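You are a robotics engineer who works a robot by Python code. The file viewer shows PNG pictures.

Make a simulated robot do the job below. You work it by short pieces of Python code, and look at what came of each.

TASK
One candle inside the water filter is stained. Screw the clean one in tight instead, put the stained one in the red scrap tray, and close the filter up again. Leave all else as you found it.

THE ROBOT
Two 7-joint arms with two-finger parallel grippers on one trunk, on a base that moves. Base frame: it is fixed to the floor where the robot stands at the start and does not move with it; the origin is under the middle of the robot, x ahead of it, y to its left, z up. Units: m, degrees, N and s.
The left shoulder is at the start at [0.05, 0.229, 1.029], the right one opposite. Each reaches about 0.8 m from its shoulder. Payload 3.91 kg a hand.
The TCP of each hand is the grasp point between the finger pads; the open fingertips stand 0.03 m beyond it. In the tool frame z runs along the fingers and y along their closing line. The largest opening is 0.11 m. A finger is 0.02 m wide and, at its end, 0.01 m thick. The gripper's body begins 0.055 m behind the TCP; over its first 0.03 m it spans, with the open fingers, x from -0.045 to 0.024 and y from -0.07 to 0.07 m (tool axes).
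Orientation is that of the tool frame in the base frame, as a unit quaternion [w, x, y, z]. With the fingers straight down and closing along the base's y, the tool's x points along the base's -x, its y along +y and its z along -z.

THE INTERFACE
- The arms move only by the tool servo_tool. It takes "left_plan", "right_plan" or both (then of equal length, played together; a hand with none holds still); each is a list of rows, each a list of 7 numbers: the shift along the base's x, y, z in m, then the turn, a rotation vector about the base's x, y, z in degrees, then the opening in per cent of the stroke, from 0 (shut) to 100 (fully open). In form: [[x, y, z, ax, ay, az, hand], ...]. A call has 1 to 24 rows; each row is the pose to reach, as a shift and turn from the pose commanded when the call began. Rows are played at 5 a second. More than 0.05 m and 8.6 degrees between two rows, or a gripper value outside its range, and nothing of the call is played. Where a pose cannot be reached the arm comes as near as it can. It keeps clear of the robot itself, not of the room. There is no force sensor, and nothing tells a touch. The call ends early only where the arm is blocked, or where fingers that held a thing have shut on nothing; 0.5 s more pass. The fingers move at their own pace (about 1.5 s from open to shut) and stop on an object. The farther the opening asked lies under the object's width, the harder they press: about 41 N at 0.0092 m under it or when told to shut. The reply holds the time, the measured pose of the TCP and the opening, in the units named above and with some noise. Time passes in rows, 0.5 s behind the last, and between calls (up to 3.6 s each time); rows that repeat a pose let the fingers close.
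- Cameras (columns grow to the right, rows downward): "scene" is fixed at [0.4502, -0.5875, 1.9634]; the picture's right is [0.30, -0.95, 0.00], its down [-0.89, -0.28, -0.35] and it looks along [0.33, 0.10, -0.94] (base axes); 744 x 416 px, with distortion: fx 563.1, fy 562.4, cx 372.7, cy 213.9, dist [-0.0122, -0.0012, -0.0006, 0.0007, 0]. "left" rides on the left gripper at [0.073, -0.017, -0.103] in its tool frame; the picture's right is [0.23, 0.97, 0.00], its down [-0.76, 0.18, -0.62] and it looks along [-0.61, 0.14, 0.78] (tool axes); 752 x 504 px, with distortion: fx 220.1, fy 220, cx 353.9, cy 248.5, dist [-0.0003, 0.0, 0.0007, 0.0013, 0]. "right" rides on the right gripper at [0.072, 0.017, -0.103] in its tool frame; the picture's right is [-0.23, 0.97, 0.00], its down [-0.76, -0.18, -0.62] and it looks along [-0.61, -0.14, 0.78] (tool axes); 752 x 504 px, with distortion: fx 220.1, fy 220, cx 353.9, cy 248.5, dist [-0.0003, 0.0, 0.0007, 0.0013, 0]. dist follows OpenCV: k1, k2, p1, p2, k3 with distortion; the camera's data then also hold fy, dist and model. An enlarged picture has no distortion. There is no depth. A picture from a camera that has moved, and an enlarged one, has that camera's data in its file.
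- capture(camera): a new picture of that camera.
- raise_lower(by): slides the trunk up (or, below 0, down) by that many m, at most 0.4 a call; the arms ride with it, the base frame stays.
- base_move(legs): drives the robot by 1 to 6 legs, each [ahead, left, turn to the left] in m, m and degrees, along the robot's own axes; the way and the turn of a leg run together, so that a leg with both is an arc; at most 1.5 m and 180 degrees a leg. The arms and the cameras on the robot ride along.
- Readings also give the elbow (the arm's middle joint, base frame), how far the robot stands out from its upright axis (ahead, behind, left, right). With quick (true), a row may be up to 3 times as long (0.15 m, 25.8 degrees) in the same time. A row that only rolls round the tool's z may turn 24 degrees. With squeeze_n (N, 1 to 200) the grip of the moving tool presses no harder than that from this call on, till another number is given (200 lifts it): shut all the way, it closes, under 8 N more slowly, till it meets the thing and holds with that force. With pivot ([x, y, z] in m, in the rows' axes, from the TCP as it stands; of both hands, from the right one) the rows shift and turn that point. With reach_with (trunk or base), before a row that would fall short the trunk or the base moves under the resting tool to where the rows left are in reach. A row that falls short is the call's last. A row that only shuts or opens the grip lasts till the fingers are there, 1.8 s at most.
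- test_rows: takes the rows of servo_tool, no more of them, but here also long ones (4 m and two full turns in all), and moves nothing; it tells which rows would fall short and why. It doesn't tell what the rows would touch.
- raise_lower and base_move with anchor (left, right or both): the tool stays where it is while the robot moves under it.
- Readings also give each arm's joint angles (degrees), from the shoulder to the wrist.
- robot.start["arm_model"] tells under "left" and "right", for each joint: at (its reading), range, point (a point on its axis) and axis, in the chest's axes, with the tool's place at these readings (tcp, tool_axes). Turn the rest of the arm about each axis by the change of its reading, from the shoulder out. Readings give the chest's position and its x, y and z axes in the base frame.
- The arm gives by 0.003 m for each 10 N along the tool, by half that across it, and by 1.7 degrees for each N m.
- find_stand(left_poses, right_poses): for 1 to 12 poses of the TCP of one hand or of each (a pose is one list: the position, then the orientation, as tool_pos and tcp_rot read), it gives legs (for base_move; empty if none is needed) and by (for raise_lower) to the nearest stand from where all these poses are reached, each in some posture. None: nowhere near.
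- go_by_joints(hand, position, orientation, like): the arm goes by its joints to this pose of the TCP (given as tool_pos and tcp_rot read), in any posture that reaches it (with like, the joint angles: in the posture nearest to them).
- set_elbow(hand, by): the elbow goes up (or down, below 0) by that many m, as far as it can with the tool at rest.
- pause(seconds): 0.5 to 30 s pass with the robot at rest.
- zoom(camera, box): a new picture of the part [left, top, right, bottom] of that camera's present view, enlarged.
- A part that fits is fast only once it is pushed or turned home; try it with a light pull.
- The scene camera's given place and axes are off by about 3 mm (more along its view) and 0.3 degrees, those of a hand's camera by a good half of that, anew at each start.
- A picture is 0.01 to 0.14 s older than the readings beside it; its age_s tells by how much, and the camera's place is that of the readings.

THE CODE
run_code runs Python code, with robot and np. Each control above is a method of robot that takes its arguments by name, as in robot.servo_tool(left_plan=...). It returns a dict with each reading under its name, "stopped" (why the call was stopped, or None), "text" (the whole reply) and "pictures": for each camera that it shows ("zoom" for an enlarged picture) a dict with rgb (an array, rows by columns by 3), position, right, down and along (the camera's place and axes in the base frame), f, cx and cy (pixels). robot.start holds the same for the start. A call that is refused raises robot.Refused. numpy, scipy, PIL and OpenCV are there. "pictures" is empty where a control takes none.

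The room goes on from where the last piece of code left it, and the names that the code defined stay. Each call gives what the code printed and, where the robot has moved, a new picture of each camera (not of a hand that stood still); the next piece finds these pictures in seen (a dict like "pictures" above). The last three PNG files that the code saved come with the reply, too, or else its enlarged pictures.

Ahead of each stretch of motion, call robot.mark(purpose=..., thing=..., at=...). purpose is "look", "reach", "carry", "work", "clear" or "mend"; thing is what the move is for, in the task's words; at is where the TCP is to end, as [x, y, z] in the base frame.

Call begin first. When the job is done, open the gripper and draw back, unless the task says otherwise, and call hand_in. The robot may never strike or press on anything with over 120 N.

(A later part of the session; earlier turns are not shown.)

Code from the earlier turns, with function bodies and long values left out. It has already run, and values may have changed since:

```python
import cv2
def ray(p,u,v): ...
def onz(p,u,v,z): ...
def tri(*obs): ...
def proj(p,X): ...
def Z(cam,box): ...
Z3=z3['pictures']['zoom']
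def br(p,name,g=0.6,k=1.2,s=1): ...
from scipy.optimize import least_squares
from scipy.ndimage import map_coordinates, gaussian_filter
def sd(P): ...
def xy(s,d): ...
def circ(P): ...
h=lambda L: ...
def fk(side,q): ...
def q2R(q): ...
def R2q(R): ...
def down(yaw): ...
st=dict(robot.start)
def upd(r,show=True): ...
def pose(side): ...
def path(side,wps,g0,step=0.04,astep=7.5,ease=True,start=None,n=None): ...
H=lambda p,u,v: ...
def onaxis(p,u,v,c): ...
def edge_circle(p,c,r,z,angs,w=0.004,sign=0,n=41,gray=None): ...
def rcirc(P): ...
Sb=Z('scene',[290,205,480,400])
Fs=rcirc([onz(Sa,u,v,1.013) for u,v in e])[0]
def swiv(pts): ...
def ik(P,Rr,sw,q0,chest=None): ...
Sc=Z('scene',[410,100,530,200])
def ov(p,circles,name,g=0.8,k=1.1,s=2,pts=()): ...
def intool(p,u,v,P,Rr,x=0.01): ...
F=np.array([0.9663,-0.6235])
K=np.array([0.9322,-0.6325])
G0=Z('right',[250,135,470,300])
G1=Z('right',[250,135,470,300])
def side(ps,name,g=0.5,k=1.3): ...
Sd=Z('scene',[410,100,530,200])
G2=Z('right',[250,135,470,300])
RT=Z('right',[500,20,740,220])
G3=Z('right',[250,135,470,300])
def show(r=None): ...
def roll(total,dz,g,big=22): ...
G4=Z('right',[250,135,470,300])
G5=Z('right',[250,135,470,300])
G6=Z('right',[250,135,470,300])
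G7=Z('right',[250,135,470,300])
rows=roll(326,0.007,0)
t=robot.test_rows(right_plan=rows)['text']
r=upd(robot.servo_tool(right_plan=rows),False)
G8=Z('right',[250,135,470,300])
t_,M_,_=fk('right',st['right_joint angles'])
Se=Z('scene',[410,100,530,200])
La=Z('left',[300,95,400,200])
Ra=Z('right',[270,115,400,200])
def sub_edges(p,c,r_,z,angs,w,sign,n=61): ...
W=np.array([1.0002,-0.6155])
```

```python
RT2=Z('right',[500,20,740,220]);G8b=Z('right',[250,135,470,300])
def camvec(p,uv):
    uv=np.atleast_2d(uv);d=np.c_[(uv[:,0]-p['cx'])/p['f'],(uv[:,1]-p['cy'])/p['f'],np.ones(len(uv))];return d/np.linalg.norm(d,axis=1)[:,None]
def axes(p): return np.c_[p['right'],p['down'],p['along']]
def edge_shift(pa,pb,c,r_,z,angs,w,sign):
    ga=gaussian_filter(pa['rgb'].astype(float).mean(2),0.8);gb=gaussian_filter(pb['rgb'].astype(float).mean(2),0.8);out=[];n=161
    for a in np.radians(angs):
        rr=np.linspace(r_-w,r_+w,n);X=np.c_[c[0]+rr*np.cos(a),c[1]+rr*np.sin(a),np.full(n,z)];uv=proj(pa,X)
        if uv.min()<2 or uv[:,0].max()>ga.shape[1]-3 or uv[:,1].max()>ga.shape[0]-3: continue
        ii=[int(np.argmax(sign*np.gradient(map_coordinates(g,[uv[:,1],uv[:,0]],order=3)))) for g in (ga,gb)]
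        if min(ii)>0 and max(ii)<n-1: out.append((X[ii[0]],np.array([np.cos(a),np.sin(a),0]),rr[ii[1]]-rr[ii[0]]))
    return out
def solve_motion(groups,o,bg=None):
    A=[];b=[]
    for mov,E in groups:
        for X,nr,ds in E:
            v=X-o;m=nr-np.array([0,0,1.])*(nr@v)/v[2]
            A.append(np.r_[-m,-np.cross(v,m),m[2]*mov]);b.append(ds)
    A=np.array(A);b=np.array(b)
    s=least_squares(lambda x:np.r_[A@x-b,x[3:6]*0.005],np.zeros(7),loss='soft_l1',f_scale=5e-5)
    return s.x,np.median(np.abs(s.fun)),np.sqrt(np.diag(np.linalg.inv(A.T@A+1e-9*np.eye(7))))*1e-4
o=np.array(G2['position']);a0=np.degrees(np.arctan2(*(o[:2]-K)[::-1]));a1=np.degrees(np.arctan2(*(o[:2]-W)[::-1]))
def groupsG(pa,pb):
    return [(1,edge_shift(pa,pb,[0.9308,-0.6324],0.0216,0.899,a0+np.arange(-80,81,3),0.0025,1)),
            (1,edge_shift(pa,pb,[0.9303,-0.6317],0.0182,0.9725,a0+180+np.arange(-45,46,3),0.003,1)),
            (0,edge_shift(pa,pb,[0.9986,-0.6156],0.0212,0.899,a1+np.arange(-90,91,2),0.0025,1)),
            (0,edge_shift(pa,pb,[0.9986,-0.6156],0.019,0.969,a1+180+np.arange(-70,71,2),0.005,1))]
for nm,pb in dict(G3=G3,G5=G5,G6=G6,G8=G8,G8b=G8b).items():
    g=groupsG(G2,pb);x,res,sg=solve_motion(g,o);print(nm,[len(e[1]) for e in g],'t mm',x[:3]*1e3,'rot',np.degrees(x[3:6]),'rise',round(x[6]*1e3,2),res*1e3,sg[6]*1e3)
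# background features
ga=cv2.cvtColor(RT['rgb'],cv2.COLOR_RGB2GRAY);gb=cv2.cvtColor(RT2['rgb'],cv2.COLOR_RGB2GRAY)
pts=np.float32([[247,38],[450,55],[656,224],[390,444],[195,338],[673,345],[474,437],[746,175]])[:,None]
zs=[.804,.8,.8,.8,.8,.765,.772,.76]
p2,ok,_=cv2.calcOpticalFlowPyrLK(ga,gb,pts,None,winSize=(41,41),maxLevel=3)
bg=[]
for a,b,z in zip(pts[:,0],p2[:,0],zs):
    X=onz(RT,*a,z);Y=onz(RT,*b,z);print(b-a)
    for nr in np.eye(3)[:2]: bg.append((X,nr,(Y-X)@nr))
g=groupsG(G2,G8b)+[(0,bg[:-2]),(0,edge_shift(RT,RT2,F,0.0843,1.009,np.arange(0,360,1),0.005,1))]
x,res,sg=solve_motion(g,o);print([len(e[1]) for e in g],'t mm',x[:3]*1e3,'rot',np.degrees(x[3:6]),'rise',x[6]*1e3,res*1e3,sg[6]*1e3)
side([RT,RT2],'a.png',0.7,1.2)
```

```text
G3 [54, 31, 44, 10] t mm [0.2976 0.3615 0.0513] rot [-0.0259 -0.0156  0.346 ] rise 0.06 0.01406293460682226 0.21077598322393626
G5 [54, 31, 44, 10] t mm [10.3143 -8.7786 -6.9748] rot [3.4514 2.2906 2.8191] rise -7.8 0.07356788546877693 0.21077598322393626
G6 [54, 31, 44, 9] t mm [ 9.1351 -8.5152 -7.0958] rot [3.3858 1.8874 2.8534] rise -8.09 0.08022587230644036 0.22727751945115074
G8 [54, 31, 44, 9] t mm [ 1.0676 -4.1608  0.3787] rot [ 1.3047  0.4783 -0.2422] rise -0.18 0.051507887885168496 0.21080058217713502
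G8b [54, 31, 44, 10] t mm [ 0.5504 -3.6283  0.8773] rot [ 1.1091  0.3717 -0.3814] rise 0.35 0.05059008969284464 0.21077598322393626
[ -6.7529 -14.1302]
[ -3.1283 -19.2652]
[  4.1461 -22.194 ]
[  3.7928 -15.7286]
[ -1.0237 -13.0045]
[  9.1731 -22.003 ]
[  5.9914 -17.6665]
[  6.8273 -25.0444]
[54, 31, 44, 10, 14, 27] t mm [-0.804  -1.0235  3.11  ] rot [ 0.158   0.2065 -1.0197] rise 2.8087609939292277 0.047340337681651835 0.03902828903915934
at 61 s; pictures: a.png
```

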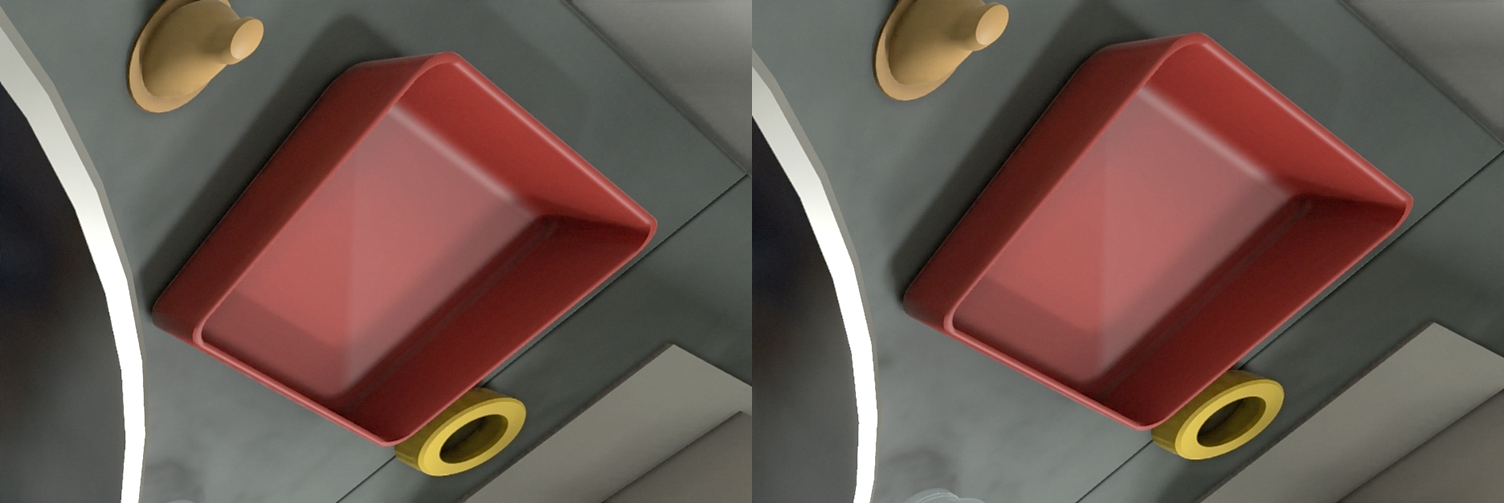

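```python
rows=[[0,0,-0.006,0,0,0,0],[0,0,-0.006,0,0,0,46]]+[[0,0,-0.006]+x[3:] for x in roll(-326,0,46,23)]
rows.append(rows[-1][:6]+[0])
t=robot.test_rows(right_plan=rows)['text'];print(len(rows),t);assert t.startswith('every')
r=upd(robot.servo_tool(right_plan=rows),False);show(r)
assert r['stopped'] is None
G9=Z('right',[250,135,470,300]);PG9=pose('right');Rb0=Z('right',[300,145,415,229])
rows=roll(326,0.0055,0)
t=robot.test_rows(right_plan=rows)['text'];print(len(rows),t);assert t.startswith('every')
r=upd(robot.servo_tool(right_plan=rows),False);show(r)
G10=Z('right',[250,135,470,300]);PG10=pose('right');RT3=Z('right',[500,20,740,220]);Rb1=Z('right',[300,145,415,229])
def rise(Gb,RTb):
    ga=cv2.cvtColor(RT['rgb'],cv2.COLOR_RGB2GRAY);gb=cv2.cvtColor(RTb['rgb'],cv2.COLOR_RGB2GRAY)
    p2,ok,_=cv2.calcOpticalFlowPyrLK(ga,gb,pts,None,winSize=(41,41),maxLevel=3);bg=[]
    for a,b,z in zip(pts[:,0],p2[:,0],zs):
        X=onz(RT,*a,z);Y=onz(RT,*b,z)
        for nr in np.eye(3)[:2]: bg.append((X,nr,(Y-X)@nr))
    g=groupsG(G2,Gb)+[(0,bg[:-2]),(0,edge_shift(RT,RTb,F,0.082,1.009,np.arange(0,360,1),0.008,1))]
    x,res,sg=solve_motion(g,np.array(G2['position']));print([len(e[1]) for e in g],'t mm',x[:3]*1e3,'rot',np.degrees(x[3:6]),'rise',x[6]*1e3,res*1e3)
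rise(G8b,RT2);rise(G10,RT3);print(G9['position'],G10['position'])
side([G9,G10],'a.png');side([Rb0,Rb1],'b.png')
```

```text
18 every row is in reach
[ 0.9332 -0.6313  0.973 ] yaw 174.0 tilt [0.25 0.45] gap 0.0397 chest [0.5524, -0.0015, 1.1276] q [-24.8, 123.2, -15.4, 70.3, 137.8, -66.3, 158.5] None
16 every row is in reach
[ 0.933  -0.6325  0.9789] yaw 140.1 tilt [0.26 0.39] gap 0.0397 chest [0.5525, -0.0019, 1.1281] q [-25.2, 102.4, 17.0, 70.1, 103.9, -85.6, -156.2] None
[54, 31, 44, 10, 14, 16] t mm [-0.7227 -1.1132  3.0552] rot [ 0.1864  0.2283 -1.0115] rise 2.7501876072867435 0.04423303572750694
[54, 31, 36, 10, 14, 16] t mm [ 0.7386 -0.6359  7.2179] rot [0.3325 0.1649 0.3158] rise 5.879767082067747 0.10798887139455866
[ 1.0019 -0.6572  1.0772] [ 0.9778 -0.6929  1.081 ]
at 70 s; pictures: scene, right, a.png, b.png
```

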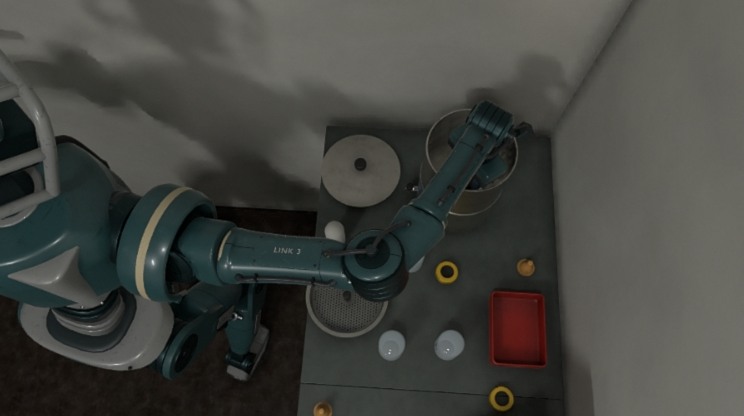

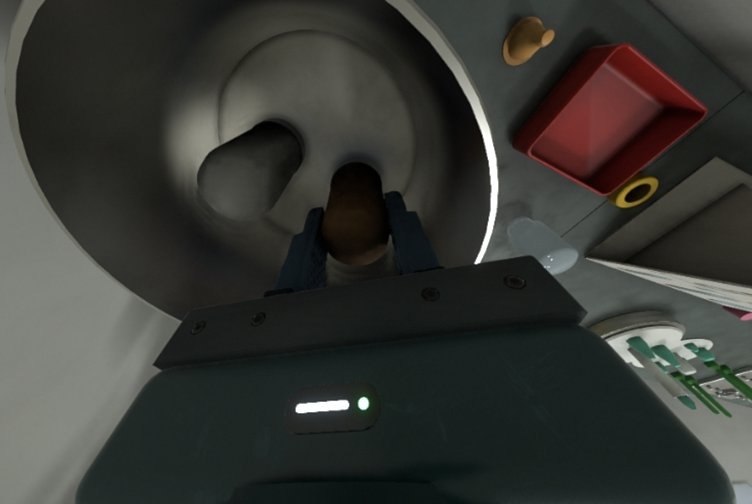

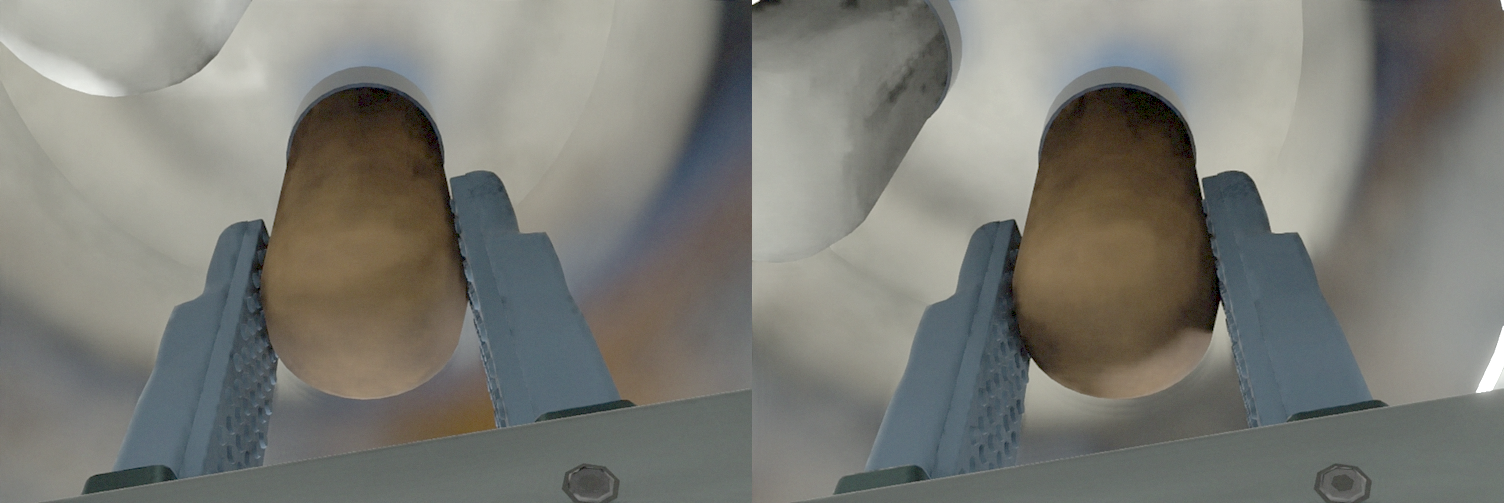

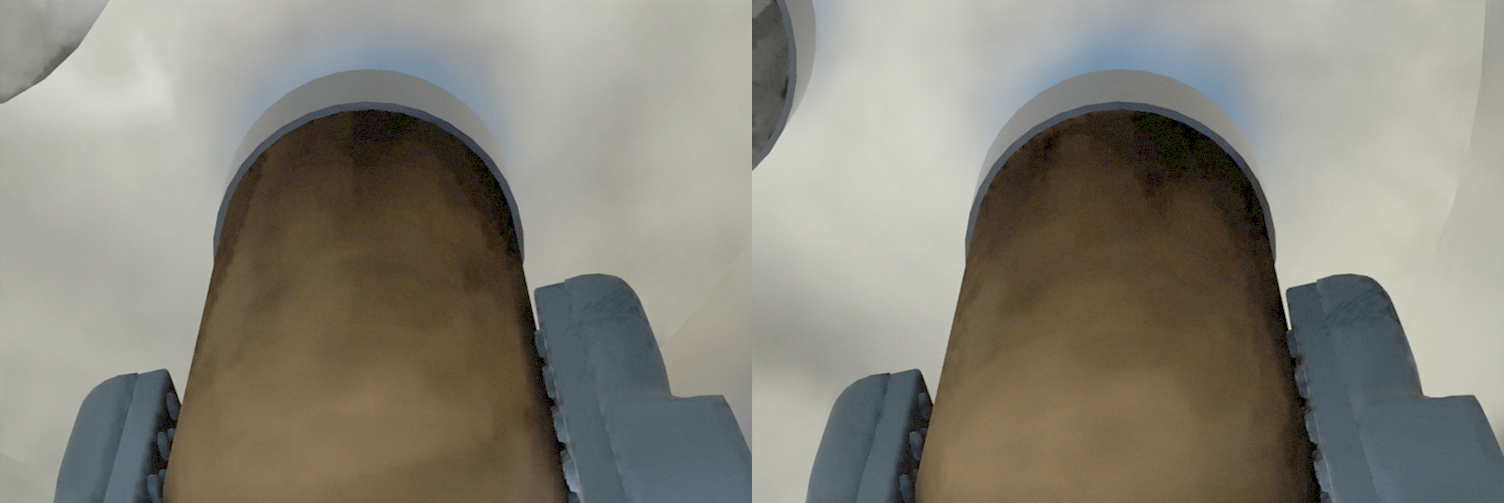

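```python
TC=[]
for a,b in zip([(450,55),(656,224),(390,444),(195,338)],[(501,250),(502,350),(426,346),(427,247)]):
    X,e=tri((RT,*a),(Z3,*b));TC.append(X);print(X,sd(X),e)
TRAY=xy(-0.462,0.425);print(TRAY)
robot.mark(purpose='carry',thing='stained candle',at=[*TRAY,0.848])
z0=st['right_tool_pos'][2]
r=upd(robot.servo_tool(right_plan=[[0,0,0.007,0,0,0,0]]),False);show(r)
assert st['right_tool_pos'][2]-z0>0.004
p,_=pose('right')
rows=path('right',[([*p[:2],1.01],down(140),0),([*p[:2],1.118],down(105),0)],0,step=0.022)
t=robot.test_rows(right_plan=rows)['text'];print(len(rows),t);assert t.startswith('every')
r=upd(robot.servo_tool(right_plan=rows),False);show(r)
Rc=Z('right',[290,105,420,192]);Lb=Z('left',[315,80,400,137])
br(Rc,'a.png',0.6,1.2,2);br(Lb,'b.png',0.9,1.1,1)
```

```text
[ 0.7966 -0.8546  0.8096] [-0.3923  0.4958] [0.0003663596244485054, 0.0003663596244486216]
[ 0.6547 -0.893   0.7964] [-0.5392  0.4984] [0.004493961746072723, 0.004493961746072681]
[ 0.6261 -0.7873  0.7954] [-0.5412  0.389 ] [0.007127546241173213, 0.007127546241173307]
[ 0.7692 -0.7514  0.8039] [-0.3937  0.3891] [0.005446193268252867, 0.005446193268252855]
[ 0.7117 -0.8029]
[ 0.9334 -0.6324  0.9857] yaw 140.1 tilt [0.26 0.39] gap 0.0397 chest [0.5526, -0.0019, 1.1281] q [-24.5, 102.7, 17.1, 69.9, 103.9, -86.6, -156.1] None
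8 every row is in reach
[ 0.9333 -0.632   1.1195] yaw 104.8 tilt [-0.23 -0.11] gap 0.0397 chest [0.5526, -0.002, 1.1281] q [-19.8, 114.5, 19.8, 59.1, 110.6, -100.3, -125.5] None
at 72 s; pictures: scene, right, a.png, b.png
```

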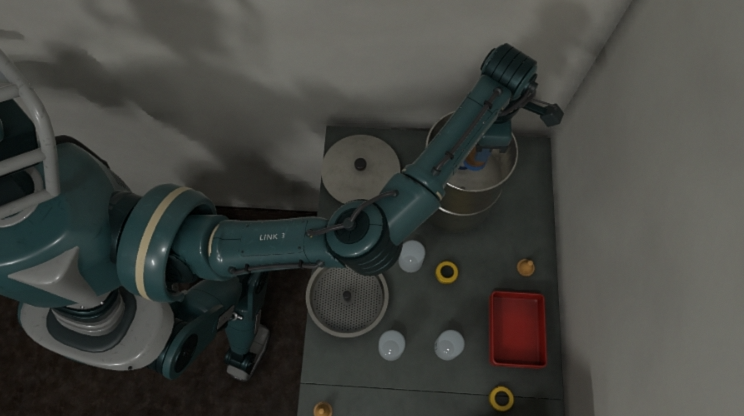

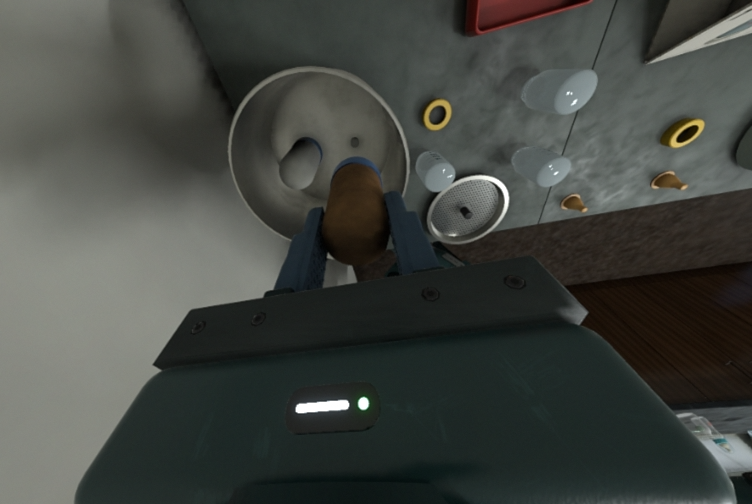

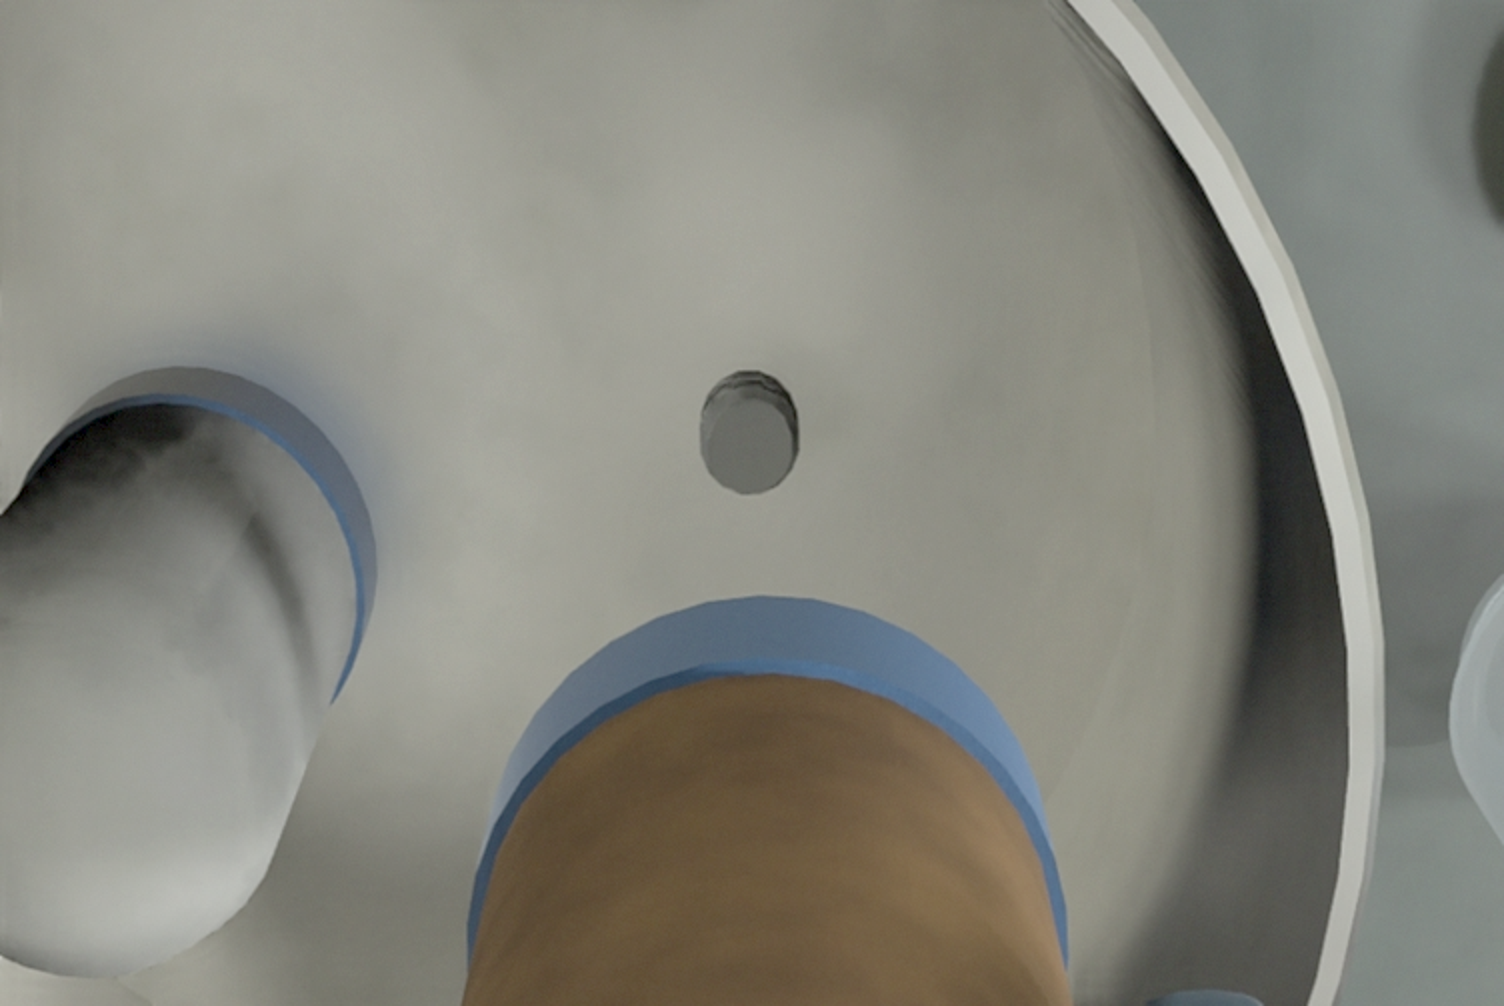

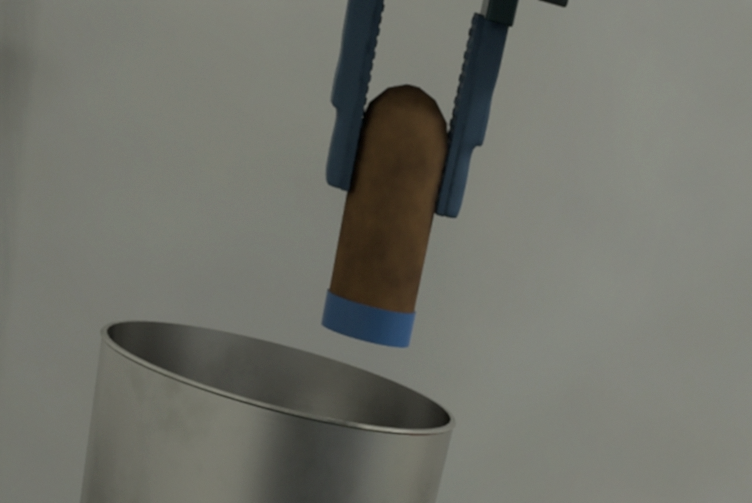

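```python
Pc=pose('right');Sfull=seen['right']
for z in (0.89,0.895,0.9):print('stud top',z,onz(*H(Rc,749.5,445),z),np.linalg.norm(onz(*H(Rc,700,435),z)-onz(*H(Rc,799,435),z)))
print('top',onaxis(Lb,410,86,Pc[0]),'bottom',onaxis(Lb,365.5,332.5,Pc[0]),'tips',onaxis(Lb,393,201,Pc[0]))
TRAY=xy(-0.462,0.43)
rows=path('right',[([*xy(-0.31,0.36),1.105],down(80),0),([*xy(-0.43,0.415),1.0],down(45),0),([*TRAY,0.92],down(32),0),([*TRAY,0.868],down(30),0)],0,step=0.033)
t=robot.test_rows(right_plan=rows)['text'];print(len(rows),t);assert t.startswith('every')
r=upd(robot.servo_tool(right_plan=rows),False);show(r)
Rd=Z('right',[230,60,490,270]);Lc=Z('left',[350,140,430,195]);Sf=Z('scene',[450,260,590,380])
br(Rd,'a.png',0.7,1.2,1);br(Lc,'b.png',0.9,1.1,1);br(Sf,'c.png',0.7,1.1,1)
```

```text
stud top 0.89 [ 0.9321 -0.6317  0.89  ] 0.011950677286166188
stud top 0.895 [ 0.9322 -0.6328  0.895 ] 0.01177064297935437
stud top 0.9 [ 0.9322 -0.634   0.9   ] 0.011590608672542661
top [ 0.931  -0.6324  1.1338] bottom [ 0.9284 -0.6328  1.0371] tips [ 0.9281 -0.6328  1.0906]
14 every row is in reach
[ 0.712  -0.8086  0.867 ] yaw 30.5 tilt [-0.06  0.22] gap 0.0397 chest [0.5529, -0.0017, 1.1296] q [40.1, 94.5, -77.5, 35.1, 123.7, -72.8, -94.7] None
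at 76 s; pictures: scene, right, left, a.png, b.png, c.png
```

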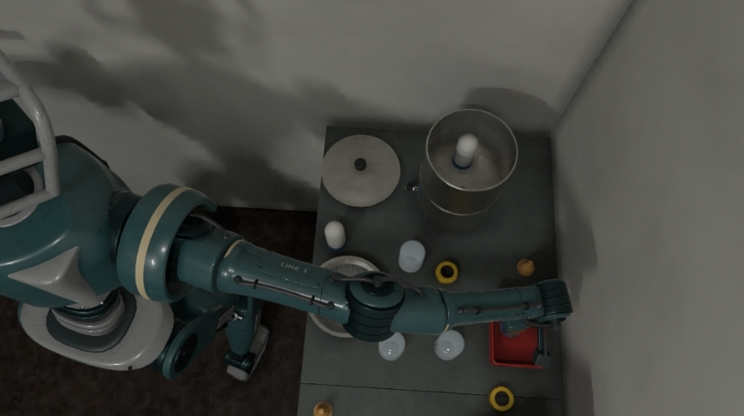

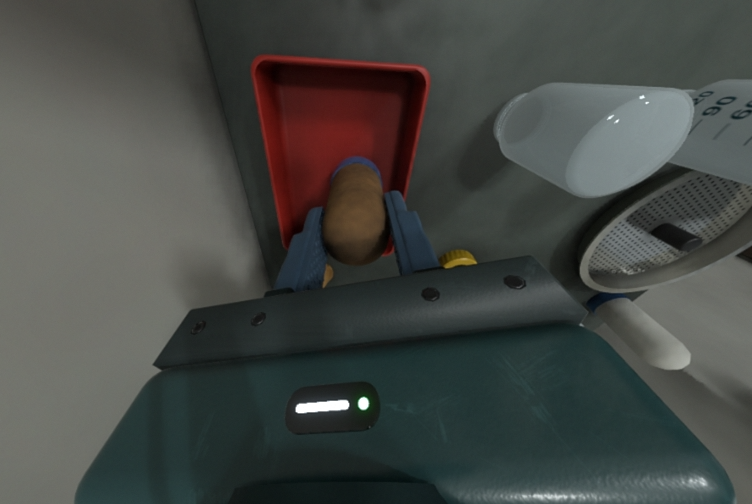

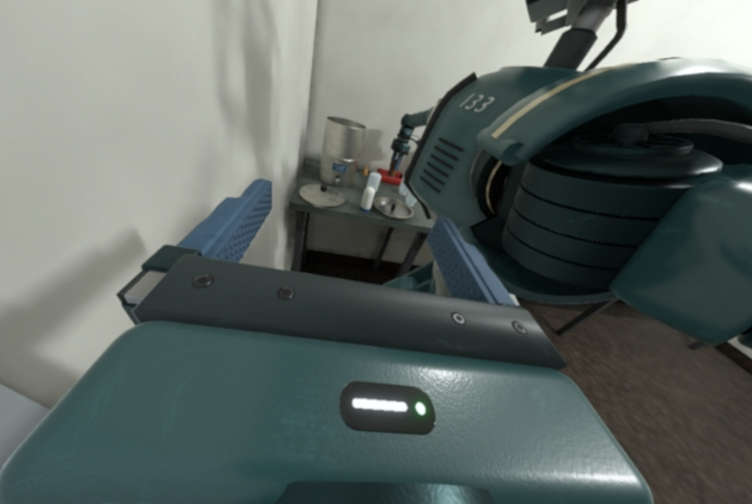

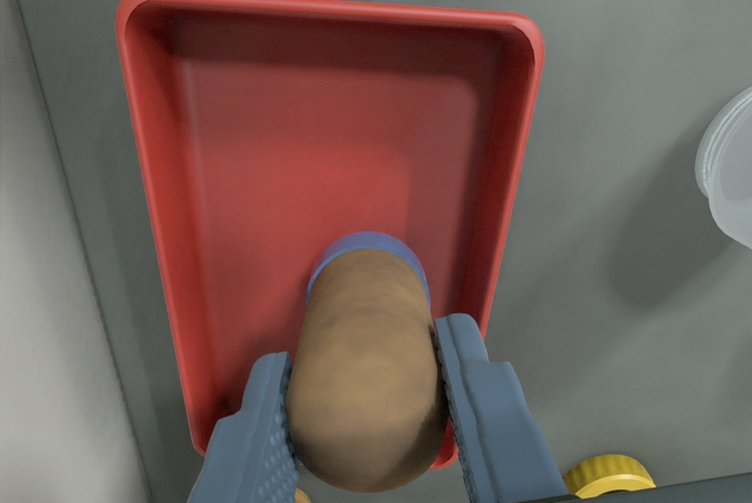

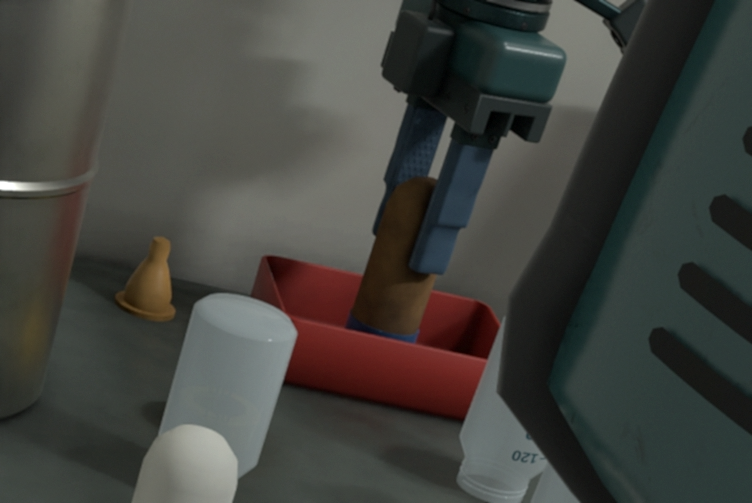

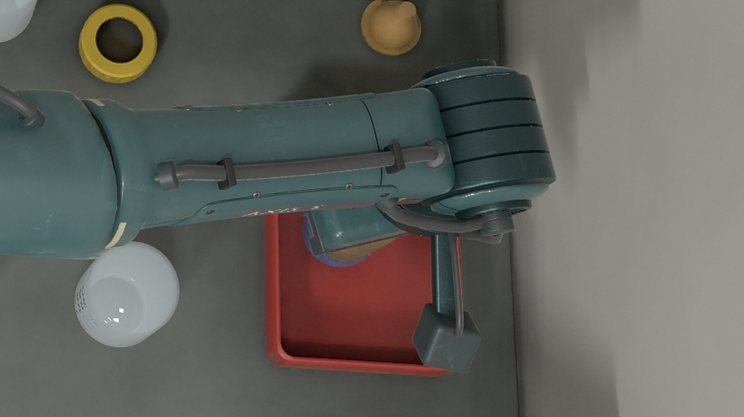

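```python
Re=Z('right',[580,280,700,380])
rows=[[0,0,-0.015,0,0,0,0],[0,0,-0.0225,0,0,0,0],[0,0,-0.0225,0,0,0,52]]
t=robot.test_rows(right_plan=rows)['text'];print(t);assert t.startswith('every')
r=upd(robot.servo_tool(right_plan=rows),False);show(r)
Rd2=Z('right',[230,60,490,270])
CC=np.array([0.783,-0.400])
p,_=pose('right')
rows=path('right',[([*p[:2],0.915],down(30),55),([*xy(-0.40,0.29),0.95],down(45),58),([*CC,0.925],down(65),58)],52,step=0.036)
t=robot.test_rows(right_plan=rows)['text'];print(len(rows),t);assert t.startswith('every')
robot.mark(purpose='reach',thing='clean candle',at=[*CC,0.842])
r=upd(robot.servo_tool(right_plan=rows),False);show(r)
Rf=Z('right',[295,128,420,215]);br(Rf,'b.png',0.8,1.1,2)
side([Rd,Rd2],'a.png',0.7,1.2)
```

```text
every row is in reach
[ 0.711  -0.8076  0.8449] yaw 29.8 tilt [-0.09  0.33] gap 0.0577 chest [0.5527, -0.0013, 1.1296] q [38.4, 92.1, -80.5, 33.0, 128.0, -70.3, -95.8] None
15 every row is in reach
[ 0.7848 -0.4006  0.9247] yaw 64.9 tilt [-0.13 -0.22] gap 0.0634 chest [0.5528, -0.0015, 1.1293] q [33.5, 118.4, -51.1, 139.5, 95.3, -63.6, -36.3] None
at 80 s; pictures: scene, right, b.png, a.png
```

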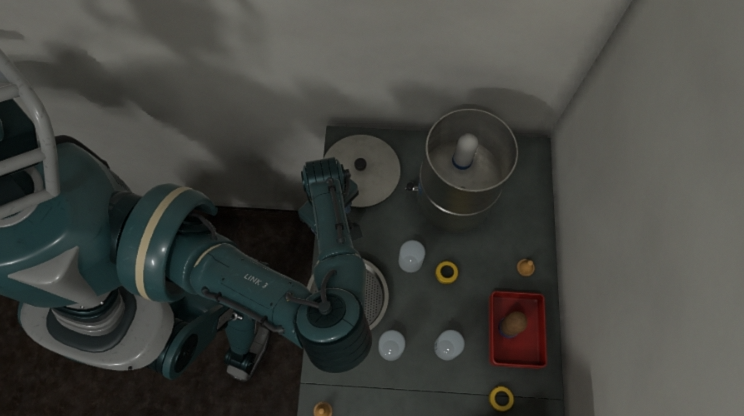

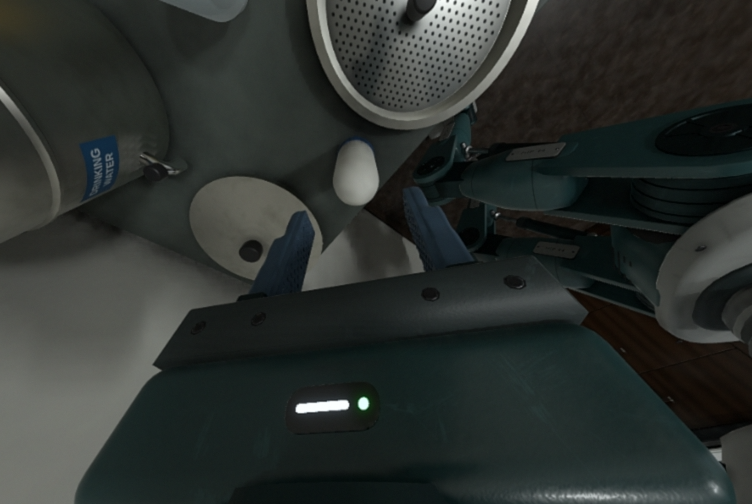

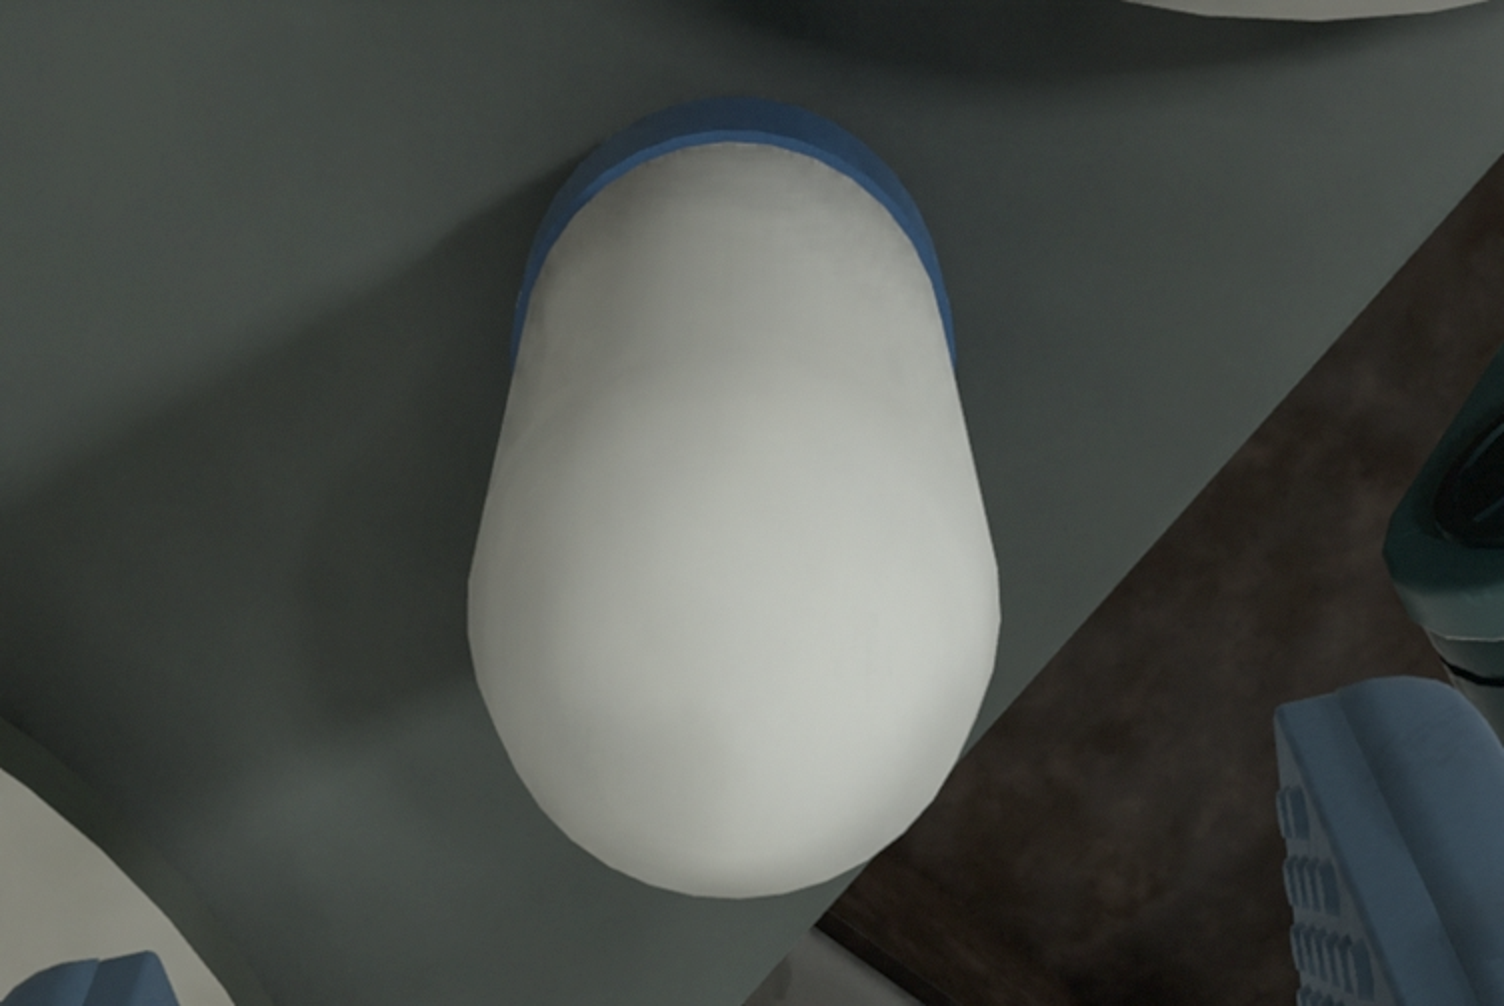

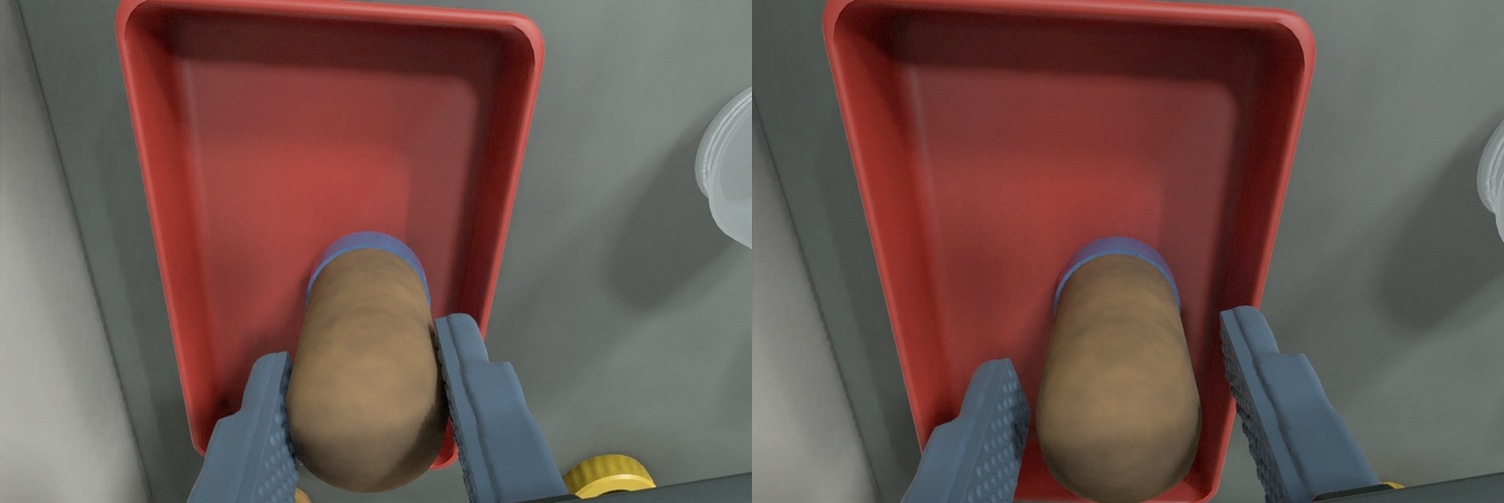

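```python
bl=h([(513,345),(535,270),(610,175),(733,130),(860,172),(928,262),(955,345)])
for z in (0.77,0.774):print('blue top',z,circ([onz(Rf,u,v,z) for u,v in bl]))
bb=h([(548,205),(610,135),(733,95),(850,130),(915,202)])
for z in (0.759,):print('blue bot',z,circ([onz(Rf,u,v,z) for u,v in bb]))
for z in (0.835,0.84):
    a=onz(*H(Rf,468,608),z);b=onz(*H(Rf,1000,600),z);print(z,(a+b)/2,np.linalg.norm(a-b))
p,Rr=pose('right');print('cam in tool',Rr.inv().apply(np.array(Rf['position'])-p))
cb=circ([onz(Rf,u,v,0.773) for u,v in bl])[0]-0.002*np.array(Rf['right'][:2]);print(cb)
CC=cb
rows=path('right',[([*CC,0.885],down(70),56),([*CC,0.8425],down(75),50)],58,step=0.028)
t=robot.test_rows(right_plan=rows)['text'];print(len(rows),t);assert t.startswith('every')
r=upd(robot.servo_tool(right_plan=rows),False);show(r)
G11=Z('right',[250,135,470,300]);side([G0,G11],'a.png',0.6,1.2)
Ld=Z('left',[335,150,415,220]);br(Ld,'b.png',0.9,1.1,1)
```

```text
blue top 0.77 (array([ 0.7841, -0.3971]), np.float64(0.021680760293649605), np.float64(0.00021796856166845081))
blue top 0.774 (array([ 0.7834, -0.398 ]), np.float64(0.021346824825145303), np.float64(0.00021461132544719192))
blue bot 0.759 (array([ 0.7836, -0.3979]), np.float64(0.021786165659041578), np.float64(4.207232705663918e-05))
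0.835 [ 0.7834 -0.3984  0.835 ] 0.041696102425779064
0.84 [ 0.7822 -0.3999  0.84  ] 0.04062532424329887
cam in tool [ 0.072   0.0179 -0.1047]
[ 0.7852 -0.399 ]
4 every row is in reach
[ 0.7843 -0.3997  0.8438] yaw 75.3 tilt [0.34 0.12] gap 0.0566 chest [0.5527, -0.0014, 1.1293] q [25.4, 108.5, -59.7, 136.1, 77.3, -54.9, -38.4] None
at 81 s; pictures: scene, right, a.png, b.png
```

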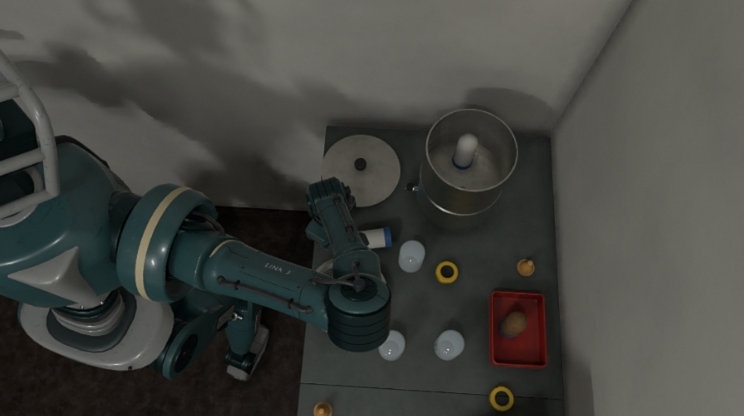

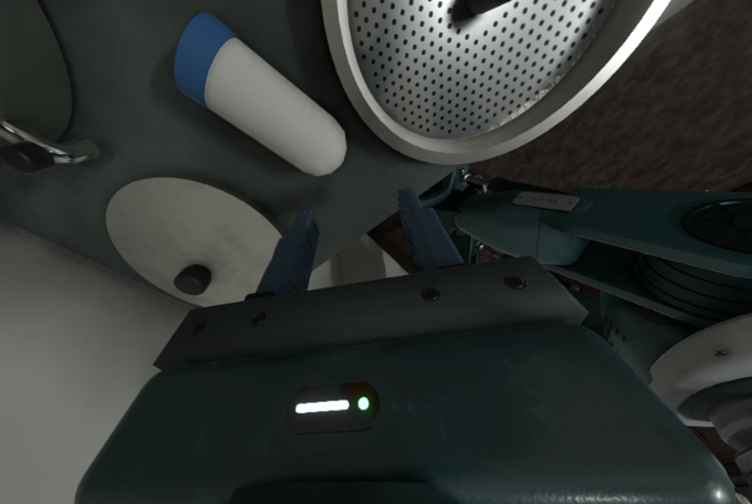

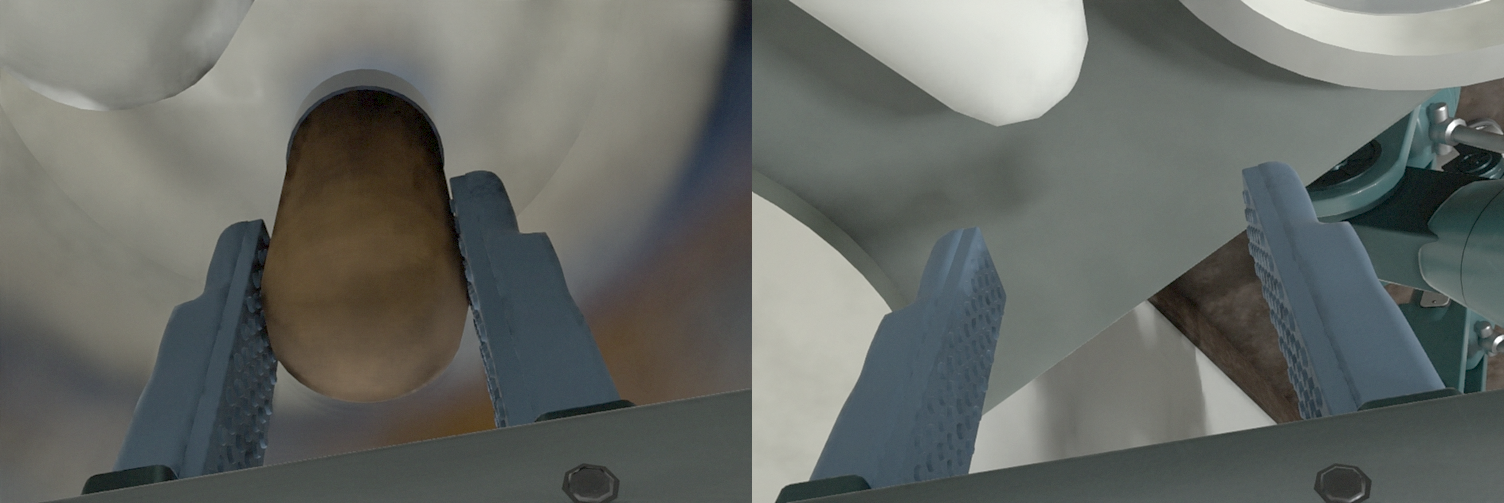

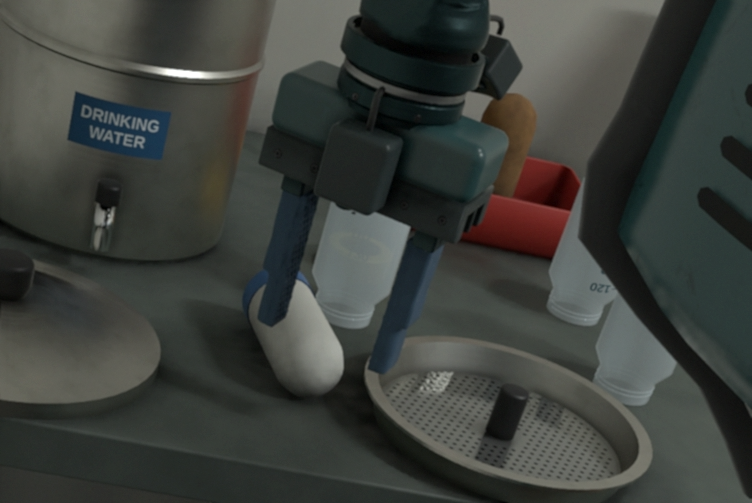

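```python
print(np.array(rows));print(r['text'])
S8=dict(seen)
Rg=Z('right',[140,0,400,190]);br(Rg,'a.png',0.7,1.2,2)
Sg=Z('scene',[290,205,480,400]);side([Sb,Sg],'b.png',0.7,1.2)
Le=Z('left',[335,150,415,220]);side([Ld,Le],'c.png',0.9,1.1)
```

```text
[[ 0.0002  0.0009 -0.0151  0.0855 -0.0463  1.9223 57.2411]
 [ 0.0004  0.0016 -0.0425  0.2257 -0.1214  5.3903 55.6113]
 [ 0.0004  0.0016 -0.0699  0.2291 -0.115   8.6152 51.7414]
 [ 0.0004  0.0016 -0.0822  0.2306 -0.1122 10.0664 50.    ]]
clock: 81.2
left_tool_pos: [0.7632, 0.3079, 1.0986]
left_tcp_rot: [0.447, 0.547, -0.447, 0.549]
left_finger_gap: 0.1101
left_joint angles: [71.9, 128.0, -88.0, 129.9, 4.7, 77.0, -107.2]
left_elbow: [0.441, 0.4844, 1.1845]
right_tool_pos: [0.7843, -0.3997, 0.8438]
right_tcp_rot: [0.003, -0.611, 0.792, -0.001]
right_finger_gap: 0.0566
right_joint angles: [25.4, 108.5, -59.7, 136.1, 77.3, -54.9, -38.4]
right_elbow: [0.5779, -0.5289, 1.2098]
right joints allow a turn about the tool's z of: [210.0, -130.0]
trunk travel left (down, up): [-0.35, 0.153]
robot x, y, heading: [0.5544, 0.0014, -0.0]
stands out: [0.295, 0.295, 0.546, 0.595]
chest position: [0.5527, -0.0014, 1.1293]
chest axes: [[1.0, -0.0015, 0.0001], [0.0015, 1.0, 0.0], [-0.0001, 0.0, 1.0]]
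at 81 s; pictures: a.png, b.png, c.png
```

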